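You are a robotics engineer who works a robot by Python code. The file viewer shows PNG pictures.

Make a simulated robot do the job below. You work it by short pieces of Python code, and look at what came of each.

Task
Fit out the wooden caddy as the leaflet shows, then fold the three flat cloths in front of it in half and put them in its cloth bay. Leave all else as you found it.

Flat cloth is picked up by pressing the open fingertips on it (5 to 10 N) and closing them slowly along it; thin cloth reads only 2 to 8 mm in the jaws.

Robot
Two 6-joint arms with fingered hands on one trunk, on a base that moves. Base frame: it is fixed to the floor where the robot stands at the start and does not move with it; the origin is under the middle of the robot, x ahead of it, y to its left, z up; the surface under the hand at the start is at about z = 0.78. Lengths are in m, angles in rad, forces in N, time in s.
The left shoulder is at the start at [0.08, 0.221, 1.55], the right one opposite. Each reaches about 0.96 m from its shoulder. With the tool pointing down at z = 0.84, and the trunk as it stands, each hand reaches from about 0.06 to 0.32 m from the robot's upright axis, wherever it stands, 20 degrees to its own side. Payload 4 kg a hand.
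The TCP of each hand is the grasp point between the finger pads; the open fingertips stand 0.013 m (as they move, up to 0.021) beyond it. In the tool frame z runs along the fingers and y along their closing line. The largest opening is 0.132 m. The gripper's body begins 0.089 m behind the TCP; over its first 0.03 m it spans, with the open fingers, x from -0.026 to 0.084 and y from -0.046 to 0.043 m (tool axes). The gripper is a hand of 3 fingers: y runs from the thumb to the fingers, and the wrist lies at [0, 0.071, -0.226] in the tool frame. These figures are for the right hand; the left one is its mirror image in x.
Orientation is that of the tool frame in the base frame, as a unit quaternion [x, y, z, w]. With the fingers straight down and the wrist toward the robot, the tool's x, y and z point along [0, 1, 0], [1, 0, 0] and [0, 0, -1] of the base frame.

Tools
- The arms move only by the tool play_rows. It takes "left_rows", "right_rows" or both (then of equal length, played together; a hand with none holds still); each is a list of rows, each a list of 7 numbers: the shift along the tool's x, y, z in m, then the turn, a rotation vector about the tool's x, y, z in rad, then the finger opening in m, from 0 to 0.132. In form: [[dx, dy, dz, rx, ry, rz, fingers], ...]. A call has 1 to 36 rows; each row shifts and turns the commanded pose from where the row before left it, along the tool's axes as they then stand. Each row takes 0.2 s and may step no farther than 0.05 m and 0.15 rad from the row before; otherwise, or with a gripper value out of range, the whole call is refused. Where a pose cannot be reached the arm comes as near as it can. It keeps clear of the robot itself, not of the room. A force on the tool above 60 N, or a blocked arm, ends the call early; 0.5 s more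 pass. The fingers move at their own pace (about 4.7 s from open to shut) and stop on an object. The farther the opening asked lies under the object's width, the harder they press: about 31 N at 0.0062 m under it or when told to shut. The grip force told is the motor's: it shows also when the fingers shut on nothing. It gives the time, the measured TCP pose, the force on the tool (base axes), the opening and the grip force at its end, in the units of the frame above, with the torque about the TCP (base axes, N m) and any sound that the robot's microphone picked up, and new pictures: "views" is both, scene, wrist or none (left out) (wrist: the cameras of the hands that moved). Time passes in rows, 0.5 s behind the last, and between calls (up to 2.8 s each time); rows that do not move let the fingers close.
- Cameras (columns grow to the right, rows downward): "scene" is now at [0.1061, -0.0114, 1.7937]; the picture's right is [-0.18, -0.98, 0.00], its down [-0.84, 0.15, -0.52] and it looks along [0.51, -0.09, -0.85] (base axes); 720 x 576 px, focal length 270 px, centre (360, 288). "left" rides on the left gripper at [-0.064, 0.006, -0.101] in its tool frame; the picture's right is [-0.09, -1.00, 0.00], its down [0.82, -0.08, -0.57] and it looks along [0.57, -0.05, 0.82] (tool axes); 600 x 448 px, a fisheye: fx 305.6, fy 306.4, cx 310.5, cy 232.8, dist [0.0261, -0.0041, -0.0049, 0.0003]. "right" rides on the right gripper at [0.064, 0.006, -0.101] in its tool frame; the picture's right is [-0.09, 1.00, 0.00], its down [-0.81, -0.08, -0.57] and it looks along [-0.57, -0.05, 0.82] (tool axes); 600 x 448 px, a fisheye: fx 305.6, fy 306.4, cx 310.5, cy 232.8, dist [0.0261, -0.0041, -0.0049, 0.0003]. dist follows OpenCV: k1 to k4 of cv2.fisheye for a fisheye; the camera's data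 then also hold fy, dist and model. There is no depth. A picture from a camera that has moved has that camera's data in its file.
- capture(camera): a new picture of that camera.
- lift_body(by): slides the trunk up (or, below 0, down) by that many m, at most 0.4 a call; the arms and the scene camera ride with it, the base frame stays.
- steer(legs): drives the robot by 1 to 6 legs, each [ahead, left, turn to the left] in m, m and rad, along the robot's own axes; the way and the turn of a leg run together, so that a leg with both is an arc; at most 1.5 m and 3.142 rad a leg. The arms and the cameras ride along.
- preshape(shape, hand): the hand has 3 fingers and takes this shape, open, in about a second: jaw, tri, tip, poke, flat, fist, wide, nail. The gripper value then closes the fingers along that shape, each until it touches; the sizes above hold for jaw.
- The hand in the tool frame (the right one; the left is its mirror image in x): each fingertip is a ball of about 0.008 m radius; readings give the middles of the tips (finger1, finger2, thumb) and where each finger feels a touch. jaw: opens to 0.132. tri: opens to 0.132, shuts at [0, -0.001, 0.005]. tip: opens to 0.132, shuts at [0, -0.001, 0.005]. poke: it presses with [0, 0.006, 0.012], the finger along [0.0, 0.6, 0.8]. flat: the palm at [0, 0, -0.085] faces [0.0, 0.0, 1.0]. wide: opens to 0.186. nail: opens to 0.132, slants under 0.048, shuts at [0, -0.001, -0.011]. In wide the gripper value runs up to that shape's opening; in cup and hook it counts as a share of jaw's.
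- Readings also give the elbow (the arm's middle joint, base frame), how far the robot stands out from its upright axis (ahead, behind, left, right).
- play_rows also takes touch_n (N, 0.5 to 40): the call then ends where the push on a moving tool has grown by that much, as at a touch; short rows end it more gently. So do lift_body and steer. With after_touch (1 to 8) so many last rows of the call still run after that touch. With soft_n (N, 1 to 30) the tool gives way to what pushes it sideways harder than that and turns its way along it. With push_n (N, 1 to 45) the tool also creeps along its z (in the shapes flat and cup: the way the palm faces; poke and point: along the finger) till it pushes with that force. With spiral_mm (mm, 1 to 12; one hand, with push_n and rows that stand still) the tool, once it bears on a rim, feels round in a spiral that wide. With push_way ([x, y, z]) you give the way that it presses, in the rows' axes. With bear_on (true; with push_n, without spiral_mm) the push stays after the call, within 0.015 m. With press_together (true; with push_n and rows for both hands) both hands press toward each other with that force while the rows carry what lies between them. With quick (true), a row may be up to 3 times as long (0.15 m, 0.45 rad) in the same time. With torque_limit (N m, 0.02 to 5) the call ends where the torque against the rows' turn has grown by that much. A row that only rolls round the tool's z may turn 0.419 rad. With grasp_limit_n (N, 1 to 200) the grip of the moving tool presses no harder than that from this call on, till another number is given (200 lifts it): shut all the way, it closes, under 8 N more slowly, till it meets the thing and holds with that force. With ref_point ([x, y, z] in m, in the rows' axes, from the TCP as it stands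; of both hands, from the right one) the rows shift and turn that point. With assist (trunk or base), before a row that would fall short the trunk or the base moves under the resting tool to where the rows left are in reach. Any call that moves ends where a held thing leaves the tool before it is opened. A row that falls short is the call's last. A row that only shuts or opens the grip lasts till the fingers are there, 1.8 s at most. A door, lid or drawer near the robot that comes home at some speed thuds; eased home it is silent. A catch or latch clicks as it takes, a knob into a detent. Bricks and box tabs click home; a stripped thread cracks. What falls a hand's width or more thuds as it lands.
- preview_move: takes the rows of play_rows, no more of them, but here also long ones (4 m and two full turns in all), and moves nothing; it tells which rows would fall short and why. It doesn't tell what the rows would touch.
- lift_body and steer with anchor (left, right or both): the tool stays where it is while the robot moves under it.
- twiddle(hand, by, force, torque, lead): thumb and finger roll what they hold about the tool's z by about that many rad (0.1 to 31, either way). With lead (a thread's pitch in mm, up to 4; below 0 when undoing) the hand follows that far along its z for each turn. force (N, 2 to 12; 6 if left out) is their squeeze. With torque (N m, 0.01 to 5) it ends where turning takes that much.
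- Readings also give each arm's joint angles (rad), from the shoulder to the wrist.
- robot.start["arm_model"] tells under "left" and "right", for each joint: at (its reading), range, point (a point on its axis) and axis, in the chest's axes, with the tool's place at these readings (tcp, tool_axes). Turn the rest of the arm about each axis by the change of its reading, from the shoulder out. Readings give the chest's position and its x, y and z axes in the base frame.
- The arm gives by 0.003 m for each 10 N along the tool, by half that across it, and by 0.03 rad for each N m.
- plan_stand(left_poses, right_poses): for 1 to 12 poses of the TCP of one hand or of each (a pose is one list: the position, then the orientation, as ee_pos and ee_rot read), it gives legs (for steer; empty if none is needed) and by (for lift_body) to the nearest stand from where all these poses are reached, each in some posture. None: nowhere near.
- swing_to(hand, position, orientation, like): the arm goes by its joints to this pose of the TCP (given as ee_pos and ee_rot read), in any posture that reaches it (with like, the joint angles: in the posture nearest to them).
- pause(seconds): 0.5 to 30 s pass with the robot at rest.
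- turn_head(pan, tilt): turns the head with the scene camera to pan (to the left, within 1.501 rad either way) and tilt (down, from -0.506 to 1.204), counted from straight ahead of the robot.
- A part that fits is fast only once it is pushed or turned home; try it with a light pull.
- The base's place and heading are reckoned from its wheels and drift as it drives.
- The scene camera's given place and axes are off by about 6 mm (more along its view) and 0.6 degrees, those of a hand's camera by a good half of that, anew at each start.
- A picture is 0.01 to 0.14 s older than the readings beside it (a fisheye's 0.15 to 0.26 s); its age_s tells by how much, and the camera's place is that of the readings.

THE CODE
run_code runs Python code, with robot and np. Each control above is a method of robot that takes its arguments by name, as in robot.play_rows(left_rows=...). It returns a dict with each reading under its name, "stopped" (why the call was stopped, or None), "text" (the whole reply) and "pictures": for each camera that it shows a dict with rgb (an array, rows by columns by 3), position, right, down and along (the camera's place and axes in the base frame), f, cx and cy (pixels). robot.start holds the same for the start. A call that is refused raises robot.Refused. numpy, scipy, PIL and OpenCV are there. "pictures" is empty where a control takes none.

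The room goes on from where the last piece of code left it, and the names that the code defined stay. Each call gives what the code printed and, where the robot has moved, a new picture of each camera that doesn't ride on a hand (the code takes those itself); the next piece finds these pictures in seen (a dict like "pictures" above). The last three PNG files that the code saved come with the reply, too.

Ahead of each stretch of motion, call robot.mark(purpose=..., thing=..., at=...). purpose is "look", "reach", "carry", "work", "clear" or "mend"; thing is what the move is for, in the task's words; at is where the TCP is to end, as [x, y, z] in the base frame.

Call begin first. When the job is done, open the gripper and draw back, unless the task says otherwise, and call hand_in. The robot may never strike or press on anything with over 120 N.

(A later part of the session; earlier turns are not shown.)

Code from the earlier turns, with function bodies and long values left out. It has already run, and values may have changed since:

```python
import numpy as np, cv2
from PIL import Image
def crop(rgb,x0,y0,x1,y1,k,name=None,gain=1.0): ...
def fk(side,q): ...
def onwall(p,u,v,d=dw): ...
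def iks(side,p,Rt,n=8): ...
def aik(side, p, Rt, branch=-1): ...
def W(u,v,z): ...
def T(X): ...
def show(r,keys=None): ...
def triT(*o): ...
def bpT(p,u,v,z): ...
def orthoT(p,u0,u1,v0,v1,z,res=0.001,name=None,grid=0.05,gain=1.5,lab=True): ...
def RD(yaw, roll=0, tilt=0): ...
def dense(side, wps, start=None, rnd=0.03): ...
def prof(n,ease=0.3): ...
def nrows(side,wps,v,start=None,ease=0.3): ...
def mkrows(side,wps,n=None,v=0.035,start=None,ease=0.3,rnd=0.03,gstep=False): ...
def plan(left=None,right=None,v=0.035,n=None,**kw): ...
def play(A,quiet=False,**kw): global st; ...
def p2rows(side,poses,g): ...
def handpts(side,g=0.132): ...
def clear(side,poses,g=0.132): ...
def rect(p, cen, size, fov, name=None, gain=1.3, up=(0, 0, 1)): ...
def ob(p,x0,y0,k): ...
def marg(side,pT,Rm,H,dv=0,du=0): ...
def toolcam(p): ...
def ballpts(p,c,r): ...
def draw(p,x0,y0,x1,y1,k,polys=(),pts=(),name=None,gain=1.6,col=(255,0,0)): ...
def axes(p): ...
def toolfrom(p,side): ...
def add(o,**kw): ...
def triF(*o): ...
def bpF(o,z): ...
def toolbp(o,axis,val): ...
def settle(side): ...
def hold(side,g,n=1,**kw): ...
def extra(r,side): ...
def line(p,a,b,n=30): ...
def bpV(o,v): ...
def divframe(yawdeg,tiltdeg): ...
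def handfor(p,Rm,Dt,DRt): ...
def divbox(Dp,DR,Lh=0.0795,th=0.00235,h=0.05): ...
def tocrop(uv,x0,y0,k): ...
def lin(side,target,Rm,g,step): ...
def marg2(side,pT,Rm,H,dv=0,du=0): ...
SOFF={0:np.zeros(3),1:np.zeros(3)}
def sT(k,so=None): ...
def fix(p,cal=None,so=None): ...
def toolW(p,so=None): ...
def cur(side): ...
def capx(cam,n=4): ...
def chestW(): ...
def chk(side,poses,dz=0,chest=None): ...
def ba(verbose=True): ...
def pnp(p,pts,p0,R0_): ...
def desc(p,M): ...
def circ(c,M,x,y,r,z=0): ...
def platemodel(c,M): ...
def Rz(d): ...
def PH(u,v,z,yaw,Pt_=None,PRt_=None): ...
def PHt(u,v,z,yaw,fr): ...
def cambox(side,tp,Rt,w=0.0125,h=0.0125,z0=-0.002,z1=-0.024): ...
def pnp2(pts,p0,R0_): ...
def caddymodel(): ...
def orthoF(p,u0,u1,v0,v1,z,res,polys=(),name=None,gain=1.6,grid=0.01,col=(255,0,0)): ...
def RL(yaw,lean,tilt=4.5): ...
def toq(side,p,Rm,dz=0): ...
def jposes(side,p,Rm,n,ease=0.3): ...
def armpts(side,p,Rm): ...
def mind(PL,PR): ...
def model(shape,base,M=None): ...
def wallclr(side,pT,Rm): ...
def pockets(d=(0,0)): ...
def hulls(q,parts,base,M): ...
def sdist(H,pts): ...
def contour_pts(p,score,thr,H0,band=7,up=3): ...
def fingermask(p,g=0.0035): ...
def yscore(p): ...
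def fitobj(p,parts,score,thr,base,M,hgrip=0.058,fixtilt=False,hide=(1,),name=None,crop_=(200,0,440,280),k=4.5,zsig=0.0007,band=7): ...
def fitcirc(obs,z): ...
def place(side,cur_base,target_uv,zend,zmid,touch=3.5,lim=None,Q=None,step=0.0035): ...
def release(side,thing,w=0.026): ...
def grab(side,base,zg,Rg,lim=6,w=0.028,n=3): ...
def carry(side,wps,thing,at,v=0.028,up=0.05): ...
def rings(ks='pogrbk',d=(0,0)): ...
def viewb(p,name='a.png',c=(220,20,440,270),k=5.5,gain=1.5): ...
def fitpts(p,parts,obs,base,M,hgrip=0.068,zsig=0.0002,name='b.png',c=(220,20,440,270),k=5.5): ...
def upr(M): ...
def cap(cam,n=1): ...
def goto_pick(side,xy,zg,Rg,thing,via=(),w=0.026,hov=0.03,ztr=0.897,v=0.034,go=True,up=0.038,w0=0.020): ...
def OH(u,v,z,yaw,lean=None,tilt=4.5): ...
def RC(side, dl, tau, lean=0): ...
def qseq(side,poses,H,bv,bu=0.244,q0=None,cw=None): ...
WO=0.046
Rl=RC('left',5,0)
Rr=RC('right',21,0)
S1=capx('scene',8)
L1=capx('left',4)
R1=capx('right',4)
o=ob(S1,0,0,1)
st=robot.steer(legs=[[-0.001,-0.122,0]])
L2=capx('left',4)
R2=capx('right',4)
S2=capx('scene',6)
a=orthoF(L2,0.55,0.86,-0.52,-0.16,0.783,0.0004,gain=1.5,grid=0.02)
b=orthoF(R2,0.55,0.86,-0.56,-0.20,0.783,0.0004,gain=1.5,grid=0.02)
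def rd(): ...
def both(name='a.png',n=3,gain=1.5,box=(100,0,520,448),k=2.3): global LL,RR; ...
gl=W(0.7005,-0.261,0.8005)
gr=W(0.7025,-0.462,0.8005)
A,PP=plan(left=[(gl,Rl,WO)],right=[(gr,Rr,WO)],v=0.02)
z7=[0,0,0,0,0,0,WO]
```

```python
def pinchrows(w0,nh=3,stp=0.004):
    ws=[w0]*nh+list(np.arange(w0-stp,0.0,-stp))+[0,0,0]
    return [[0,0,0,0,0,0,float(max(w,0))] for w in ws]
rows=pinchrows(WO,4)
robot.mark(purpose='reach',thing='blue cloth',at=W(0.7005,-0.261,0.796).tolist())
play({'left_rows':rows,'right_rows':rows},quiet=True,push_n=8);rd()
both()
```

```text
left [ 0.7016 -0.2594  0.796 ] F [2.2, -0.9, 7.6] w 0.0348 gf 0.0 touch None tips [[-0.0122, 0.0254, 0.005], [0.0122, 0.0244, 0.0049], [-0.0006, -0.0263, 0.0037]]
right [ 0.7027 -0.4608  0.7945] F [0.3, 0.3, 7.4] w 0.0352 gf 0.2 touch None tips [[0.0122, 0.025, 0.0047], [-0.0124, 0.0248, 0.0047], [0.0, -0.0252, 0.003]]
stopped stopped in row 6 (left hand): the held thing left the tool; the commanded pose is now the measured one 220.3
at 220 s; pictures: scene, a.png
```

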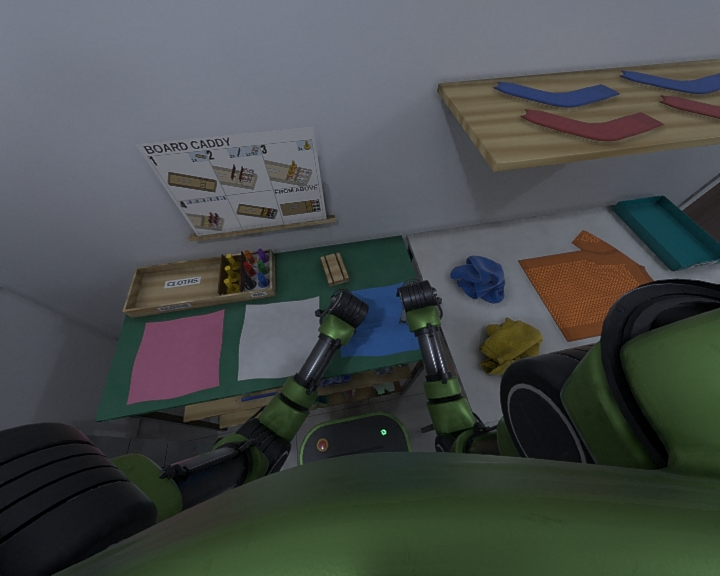

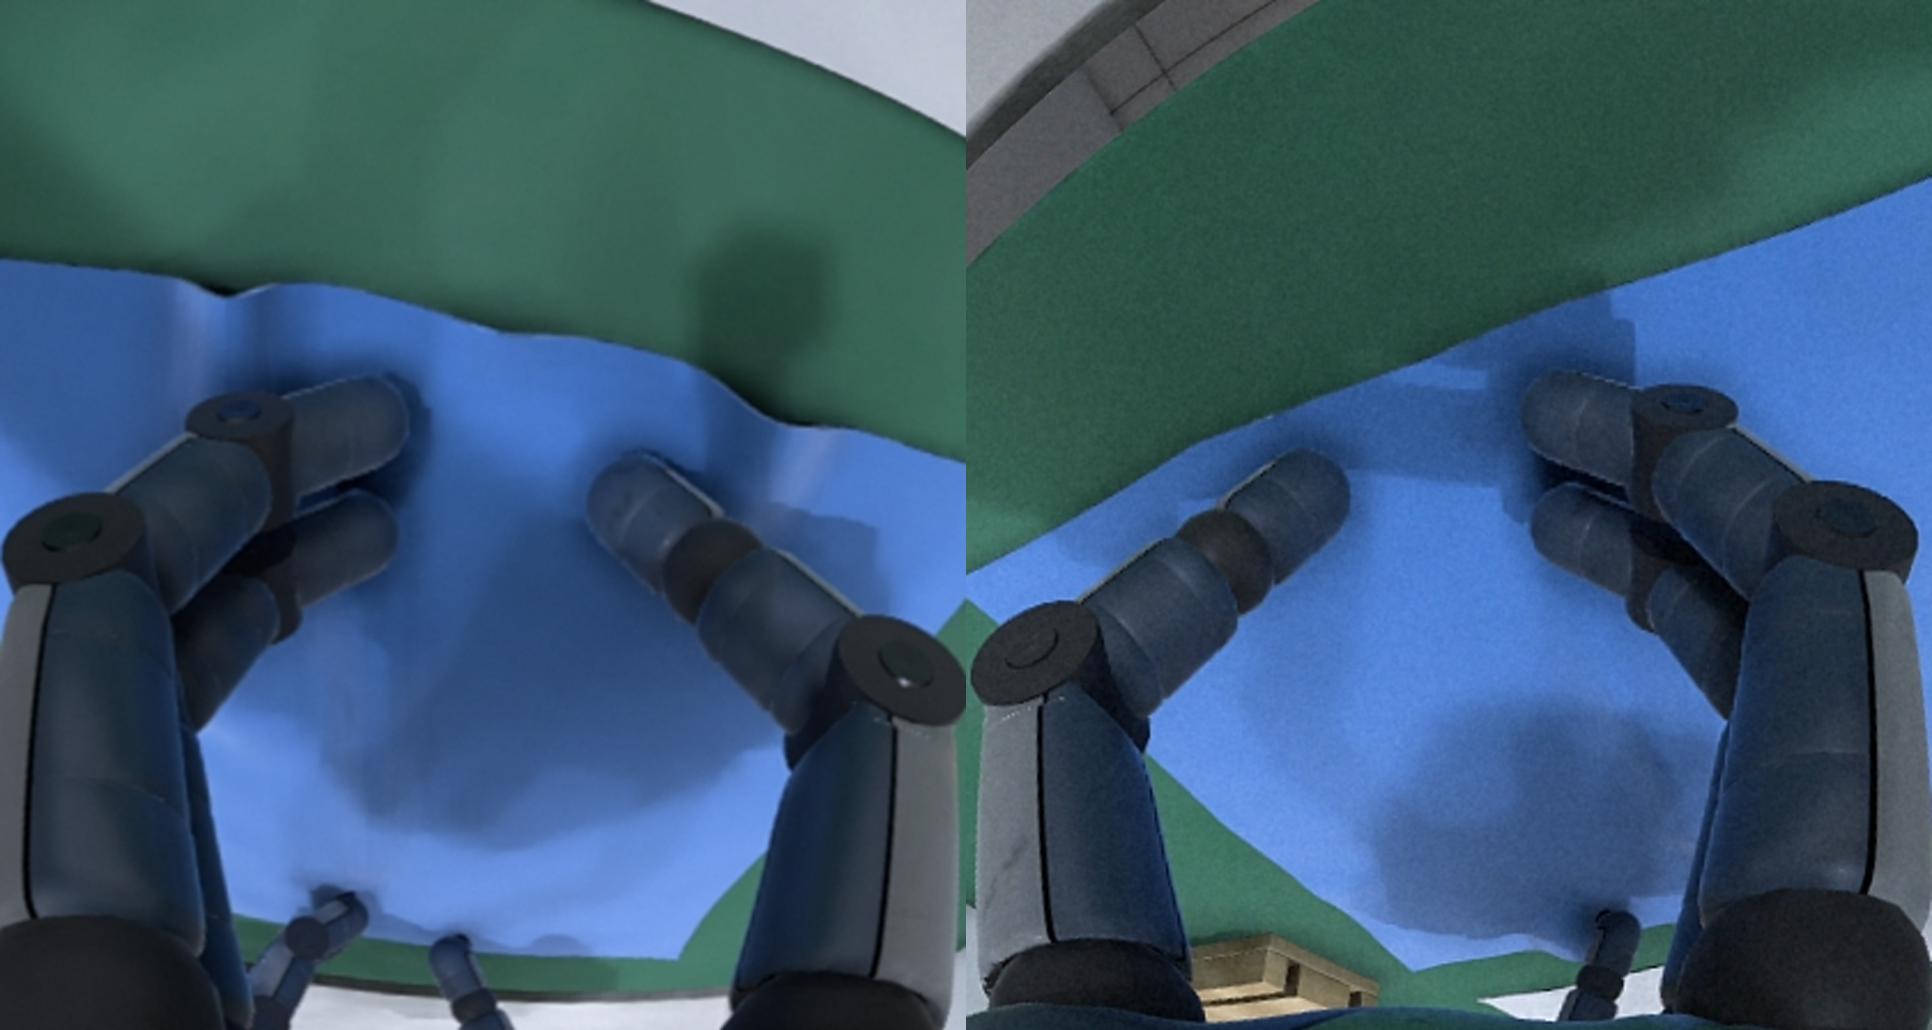

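```python
rows=pinchrows(0.035,0)
play({'left_rows':rows,'right_rows':rows},quiet=True,push_n=8);rd()
both()
```

```text
left [ 0.7008 -0.2596  0.7955] F [1.3, -0.2, 7.2] w 0.0257 gf 0.1 touch None tips [[-0.012, 0.019, 0.0048], [0.0118, 0.0204, 0.004], [0.0001, -0.02, 0.0036]]
right [ 0.7023 -0.461   0.7944] F [1.2, 0.7, 7.1] w 0.0262 gf 0.0 touch None tips [[0.0122, 0.0198, 0.0037], [-0.0119, 0.0177, 0.0036], [-0.0002, -0.0195, 0.0023]]
stopped stopped in row 2 (left hand): the held thing left the tool; the commanded pose is now the measured one 221.5
at 222 s; pictures: scene, a.png
```

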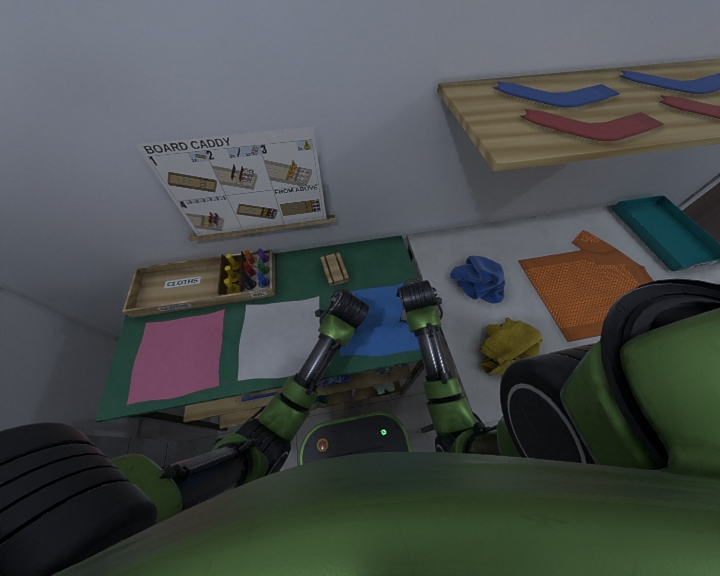

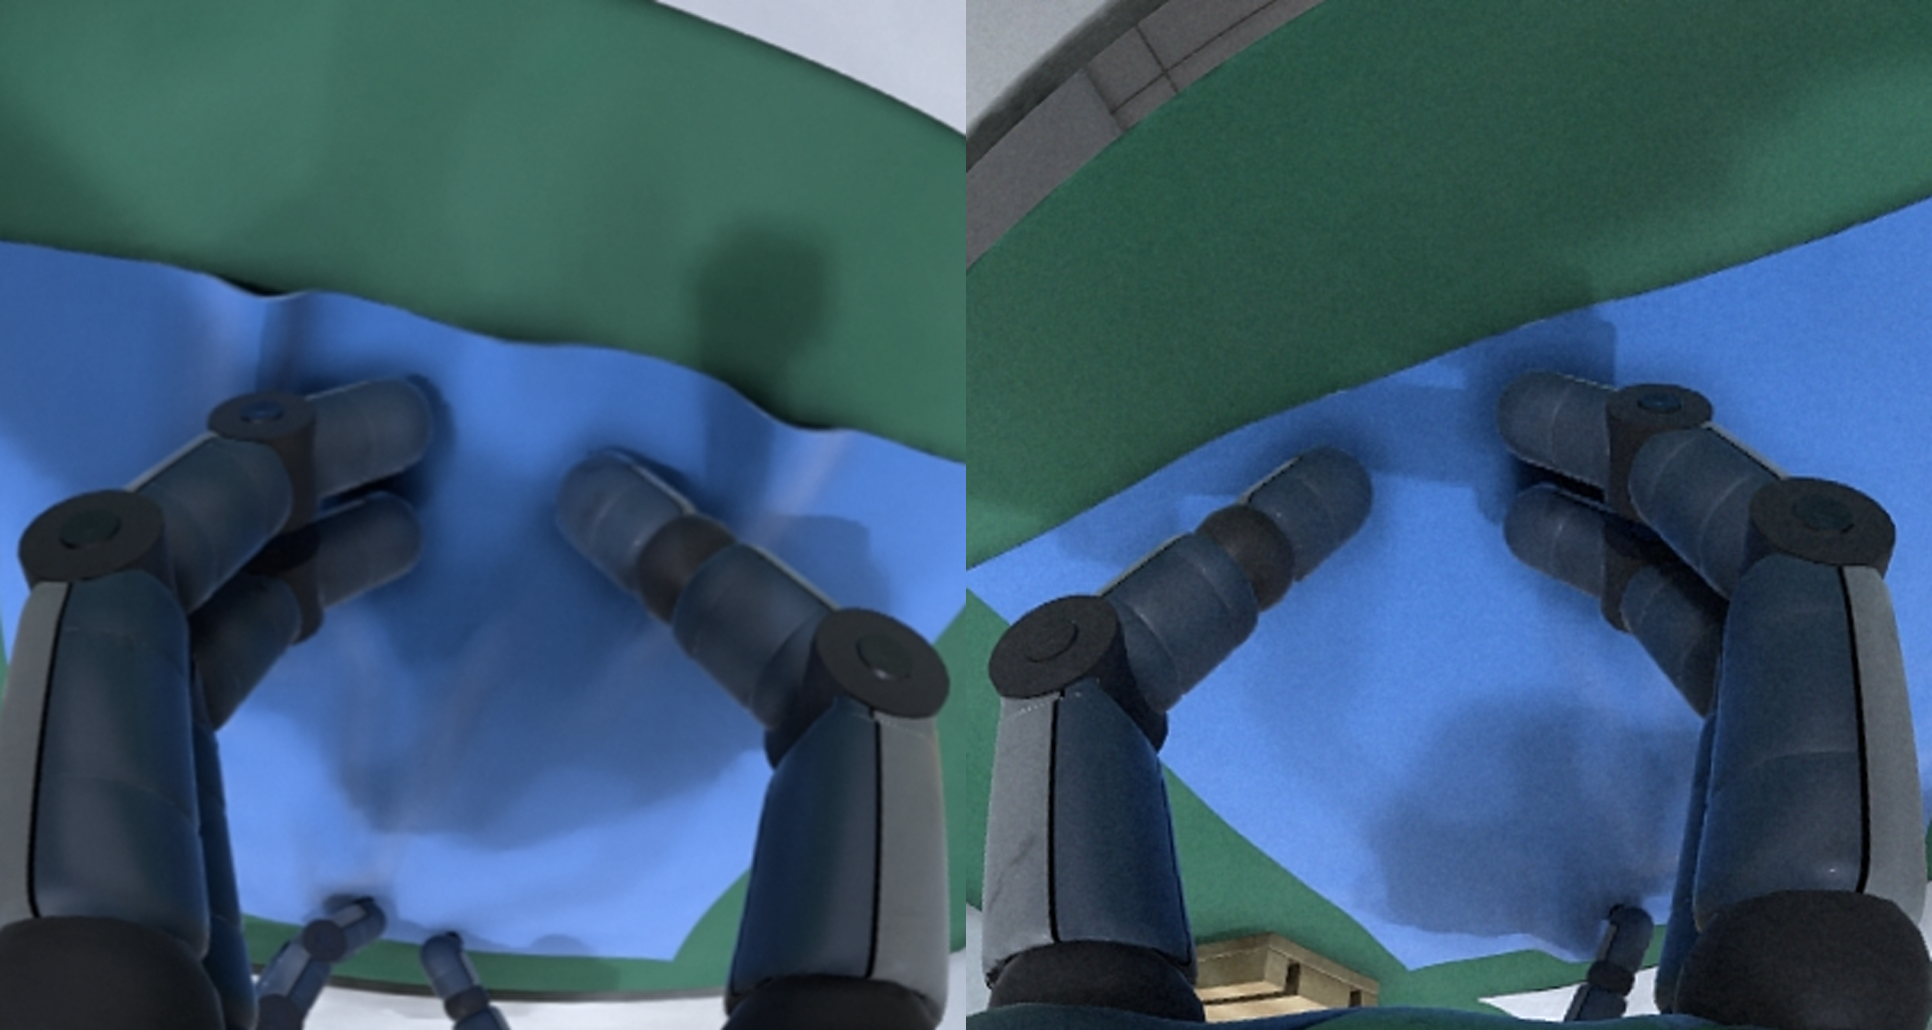

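```python
print(st['text'])
a=orthoF(LL,0.55,0.86,-0.52,-0.16,0.783,0.0004,gain=1.5,grid=0.02);b=orthoF(RR,0.55,0.86,-0.56,-0.20,0.783,0.0004,gain=1.5,grid=0.02)
Image.fromarray(np.hstack([a,b])).save('a.png')
S3=capx('scene',8)
a=orthoF(S2,0.53,0.88,-0.54,-0.18,0.783,0.0004,gain=1.7,grid=0.02);b=orthoF(S3,0.53,0.88,-0.54,-0.18,0.783,0.0004,gain=1.7,grid=0.02)
Image.fromarray(np.hstack([a,b])).save('b.png')
```

```text
clock: 221.5
left_ee_pos: [0.7208, -0.1984, 0.7947]
left_ee_rot: [0.766, -0.643, 0.002, 0.0]
left_force: [1.3, -0.2, 7.2]
left_mean force: [-0.86, -1.15, 1.76]
left_torque: [0.1, 0.03, 0.0]
left_grip_width: 0.0257
left_grasp_force: 0.1
left_shape: jaw
left_fingertips: [[-0.012, 0.019, 0.0048], [0.0118, 0.0204, 0.004], [0.0001, -0.02, 0.0036]]
left_joint angles: [-0.716, 0.061, 0.0, 1.745, -0.497, -1.304, -2.335]
left_elbow: [0.372, -0.011, 0.978]
right_ee_pos: [0.7382, -0.3992, 0.7939]
right_ee_rot: [-0.603, 0.798, 0.0, 0.0]
right_force: [1.2, 0.7, 7.1]
right_mean force: [-0.29, 0.21, 1.32]
right_torque: [-0.05, 0.08, -0.03]
right_grip_width: 0.0262
right_grasp_force: 0.0
right_shape: jaw
right_fingertips: [[0.0122, 0.0198, 0.0037], [-0.0119, 0.0177, 0.0036], [-0.0002, -0.0195, 0.0023]]
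right_joint angles: [-0.023, -0.19, 0.0, 2.004, -0.272, -1.168, -2.724]
right_elbow: [0.331, -0.42, 0.974]
left joints allow a turn about the tool's z of: [0.524, -1.222]
right joints allow a turn about the tool's z of: [1.396, -0.175]
trunk travel left (down, up): [-0.602, 0.238]
robot x, y, heading: [0.2653, -0.2048, 0.092]
stands out: [0.52, 0.29, 0.32, 0.32]
chest position: [0.2646, -0.2037, 1.3496]
chest axes: [[0.9955, 0.0946, -0.0003], [-0.0946, 0.9955, 0.0002], [0.0003, -0.0001, 1.0]]
head pan, tilt: [-0.18, 1.018]
stopped in row 2 (left hand): the held thing left the tool; the commanded pose is now the measured one
at 222 s; pictures: a.png, b.png
```

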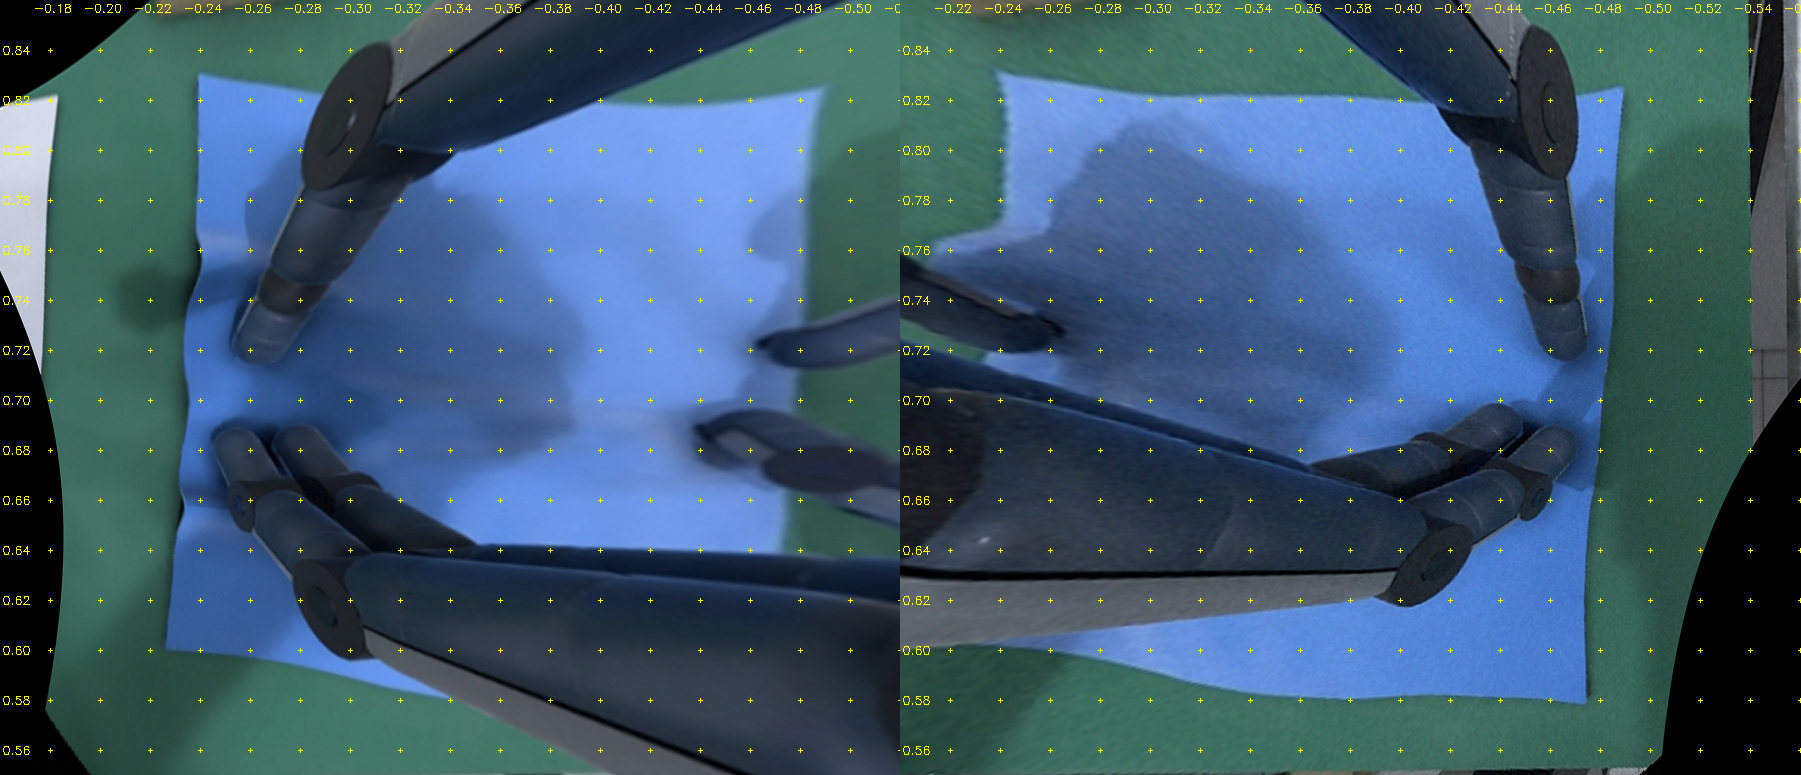

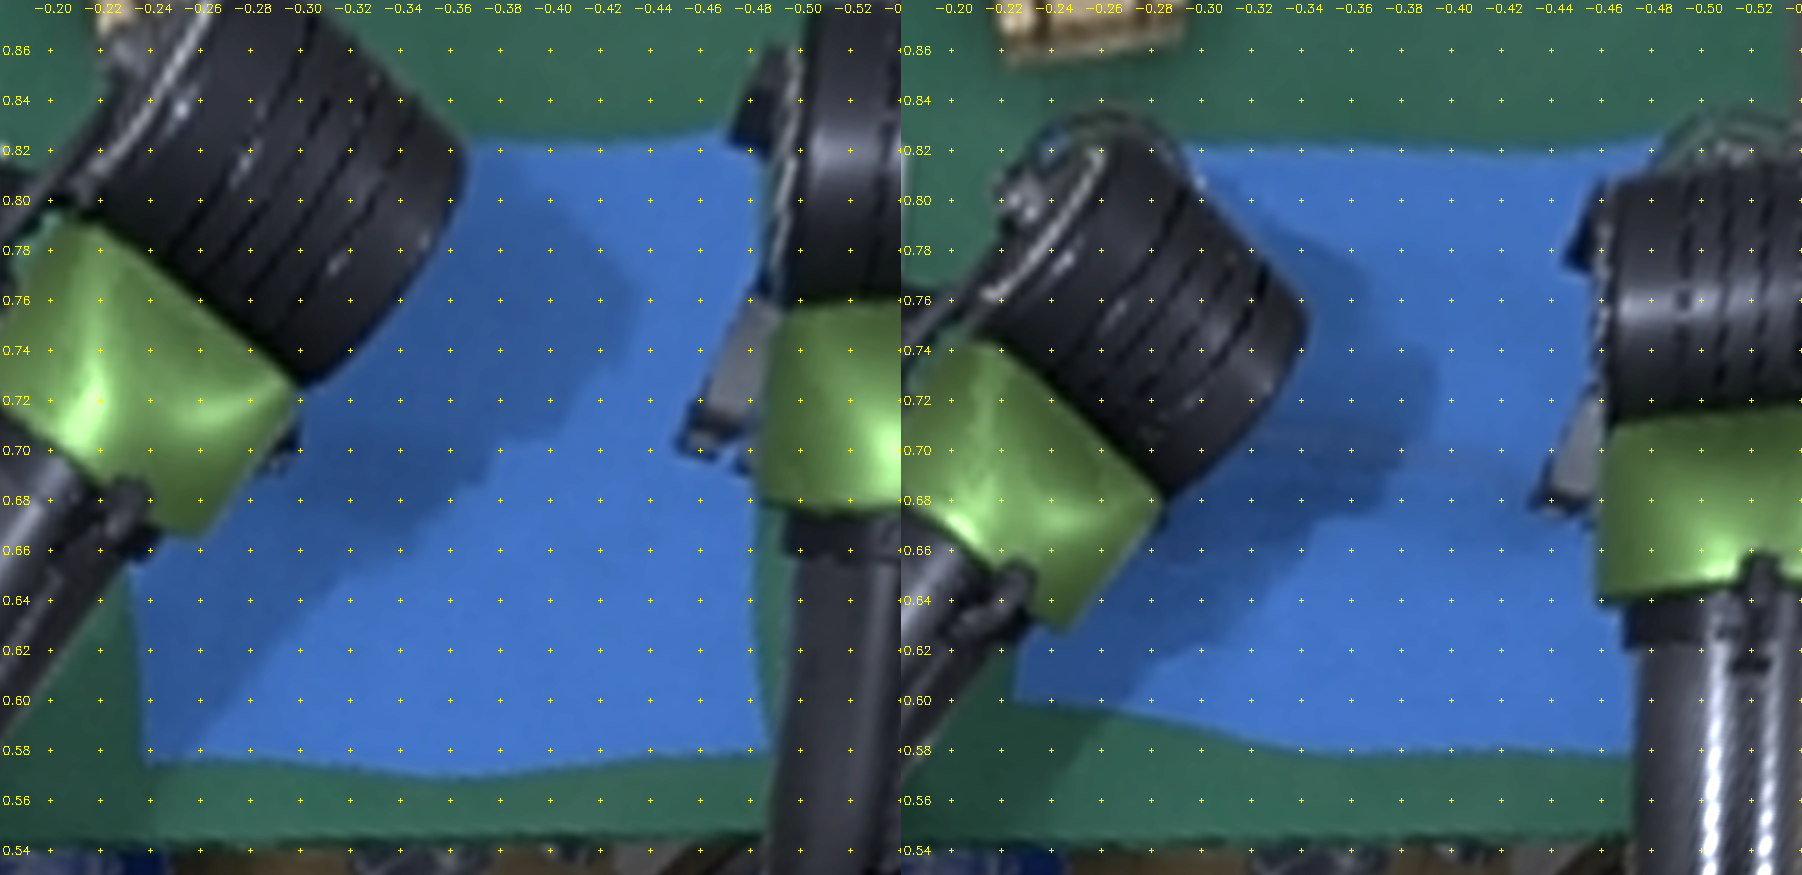

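```python
c_=robot.capture(camera='left');print(c_['text'][:500],list(c_.keys()))
st=robot.pause(seconds=0.5);rd();print(st['left_mean force'] if 'left_mean force' in st else None)
both(n=8,gain=2.0,box=(180,90,440,310),k=3.7)
```

```text
taken ['stopped', 'text', 'taken', 'pictures']
left [ 0.7014 -0.2595  0.796 ] F [1.8, -0.4, 7.2] w 0.0286 gf 0.1 touch None tips [[-0.0117, 0.0209, 0.004], [0.0117, 0.0232, 0.0049], [0.0002, -0.0239, 0.0037]]
right [ 0.7025 -0.4609  0.7951] F [-0.7, 0.4, 9.5] w 0.0264 gf 0.0 touch None tips [[0.0124, 0.0217, 0.0052], [-0.0121, 0.0225, 0.0053], [0.0002, -0.0215, 0.0047]]
stopped None 222.3
[1.79, -0.27, 7.27]
at 222 s; pictures: scene, a.png
```

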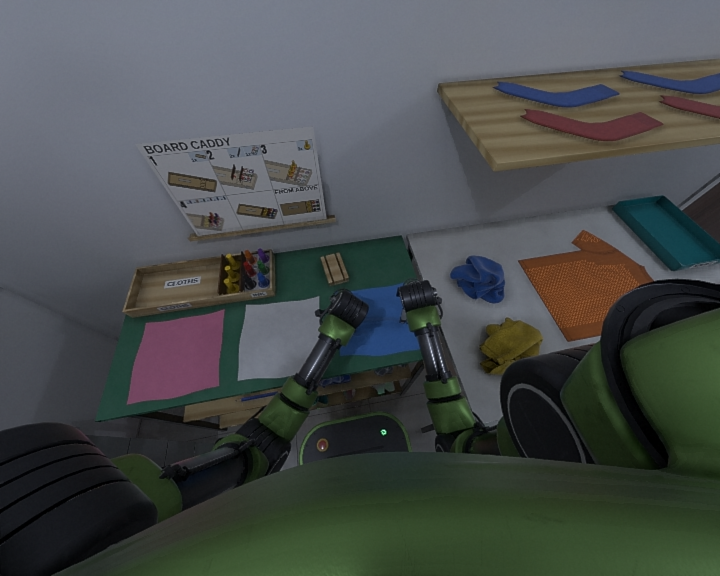

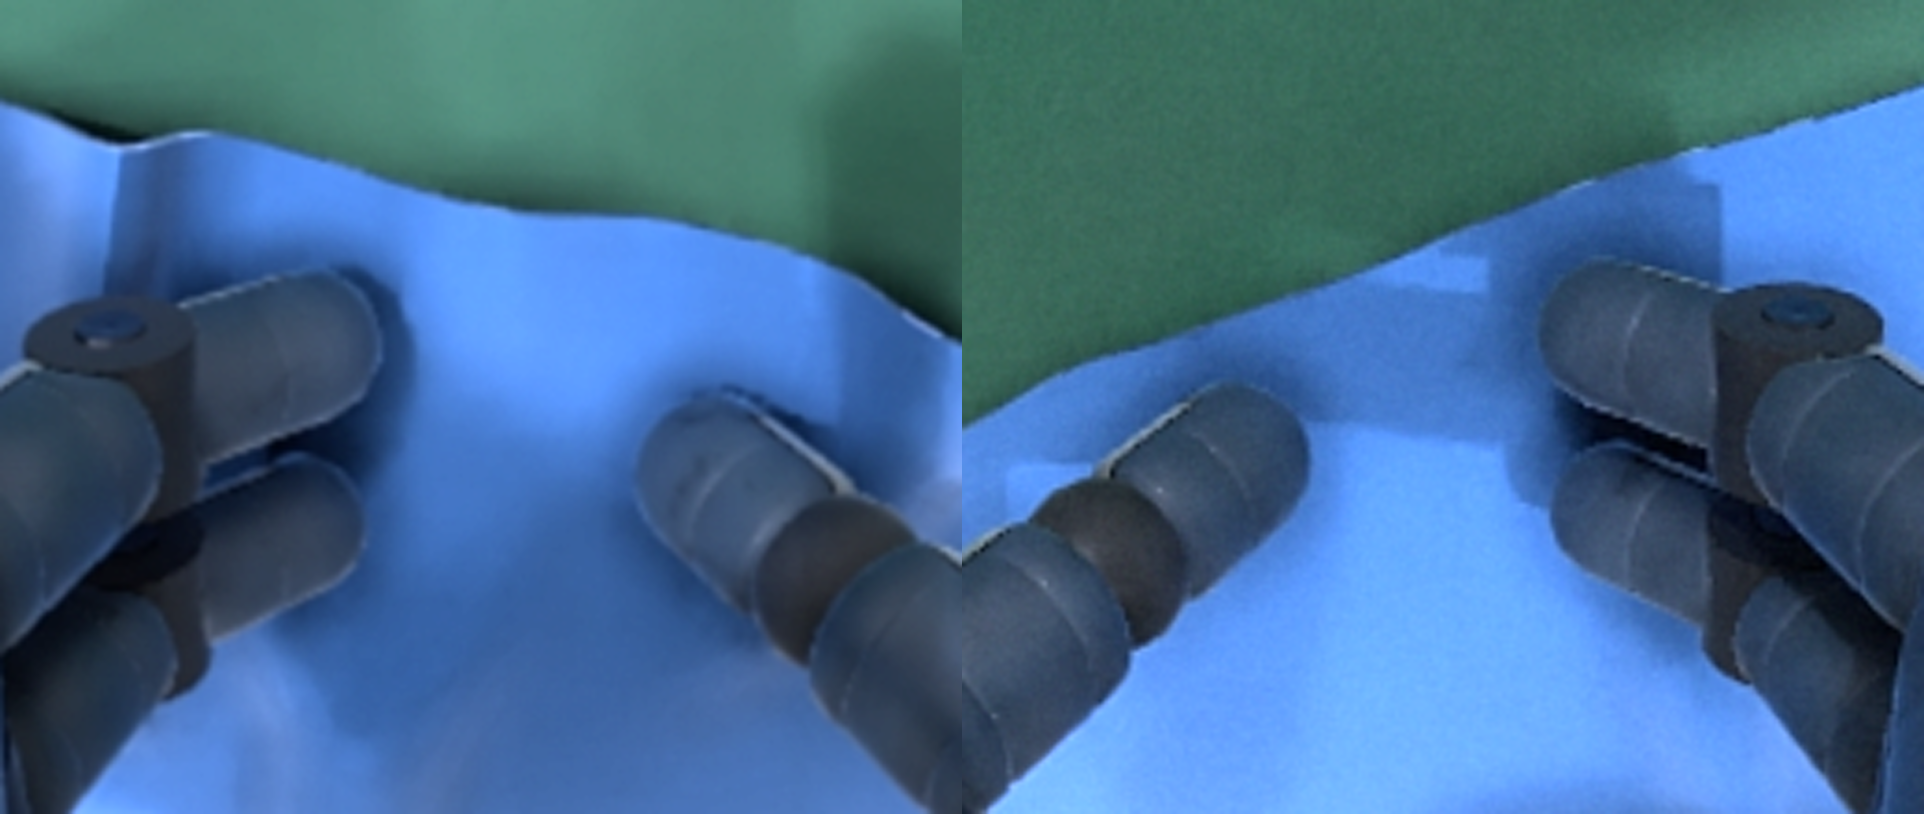

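```python
rows=[[0,0,0.001,0,0,0,0.0],[0,0,0,0,0,0,0.0],[0,0,0,0,0,0,0.0]]
play({'right_rows':rows},quiet=True);rd();print(st.get('right_mean force'))
both(n=4,gain=1.8)
```

```text
left [ 0.7019 -0.2595  0.7964] F [0.8, -0.2, 1.9] w 0.0275 gf 0.0 touch None tips [[-0.0121, 0.0233, 0.0064], [0.0128, 0.02, 0.0045], [-0.0001, -0.022, 0.004]]
right [ 0.7039 -0.4614  0.7957] F [-1.2, -0.5, 8.5] w 0.0 gf 3.0 touch None tips [[0.0123, 0.0068, 0.0057], [-0.0117, 0.0026, 0.0056], [0.0, -0.0043, 0.0047]]
stopped stopped in row 3 (right hand): the held thing left the tool; the commanded pose is now the measured one 224.6
[-1.23, 0.32, 7.62]
at 225 s; pictures: scene, a.png
```

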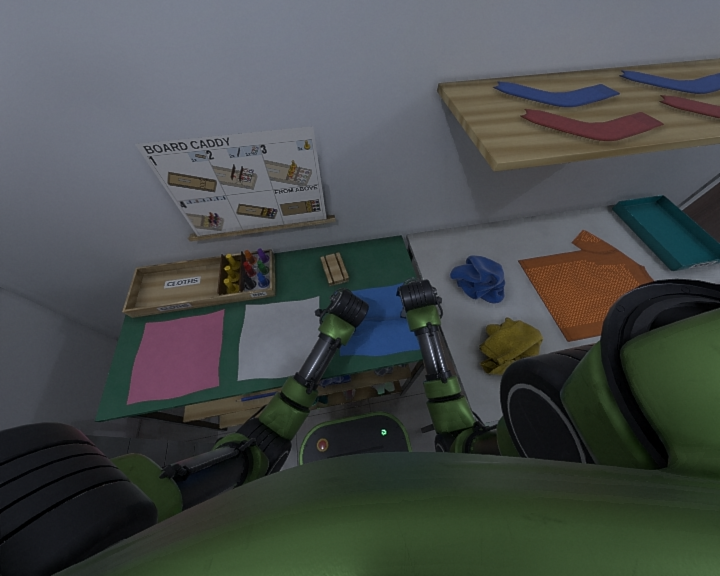

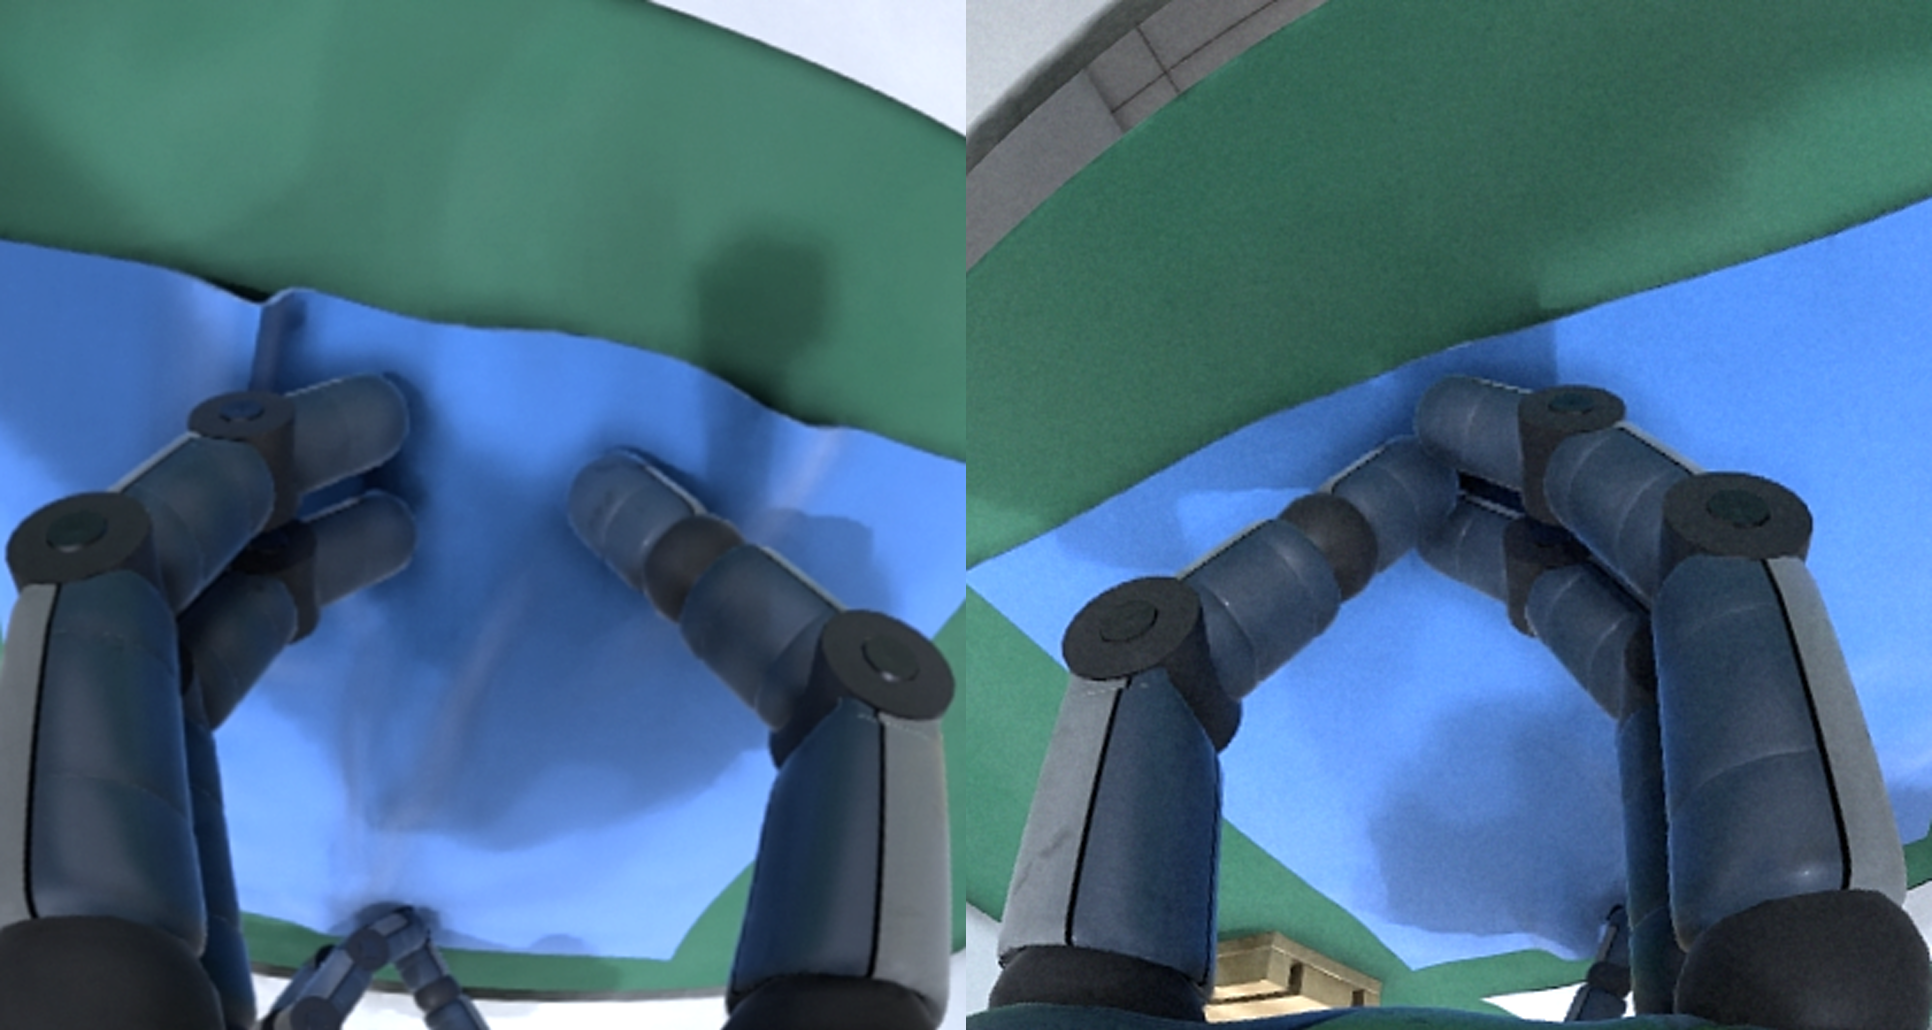

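```python
WO=0.072
Rl=RC('left',3,0);Rr=RC('right',16,0)
tl,Ml=cur('left');tr,Mr=cur('right')
robot.mark(purpose='mend',thing='blue cloth',at=W(0.713,-0.262,0.815).tolist())
A,PP=plan(left=[(tl+[0,0,0.018],Ml,0.027),(W(0.713,-0.262,0.816),Rl,WO)],right=[(tr+[0,0,0.018],Mr,0.0),(W(0.7015,-0.455,0.816),Rr,WO)],n=6)
for s_ in ('left','right'):
    for i,r_ in enumerate(A[s_+'_rows']): r_[6]=WO if i>=2 else (0.027 if s_=='left' else 0.0)
    A[s_+'_rows'].append([0,0,0,0,0,0,WO])
play(A,quiet=True);rd()
both(n=4)
a=orthoF(LL,0.55,0.86,-0.52,-0.16,0.783,0.0004,gain=1.5,grid=0.02);b=orthoF(RR,0.55,0.86,-0.56,-0.20,0.783,0.0004,gain=1.5,grid=0.02)
Image.fromarray(np.hstack([a,b])).save('b.png')
```

```text
left rows 6 min margin 0.58 at 5 end 0.58 [-0.69  0.1   0.    1.76 -0.46 -1.32 -2.42]
right rows 6 min margin 0.18 at 5 end 0.18 [-0.03 -0.17  0.    2.05 -0.21 -1.21 -2.82]
left [ 0.7124 -0.262   0.8161] F [0.5, -0.4, -0.7] w 0.0713 gf 0.1 touch None tips [[-0.0121, 0.043, 0.0047], [0.0124, 0.0438, 0.0053], [0.0003, -0.0444, 0.0043]]
right [ 0.7014 -0.4549  0.8131] F [0.2, -0.2, 0.5] w 0.0722 gf 0.1 touch None tips [[0.0114, 0.044, 0.0058], [-0.0115, 0.0428, 0.0072], [-0.0005, -0.0444, 0.0044]]
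stopped None 226.5
at 226 s; pictures: scene, a.png, b.png
```

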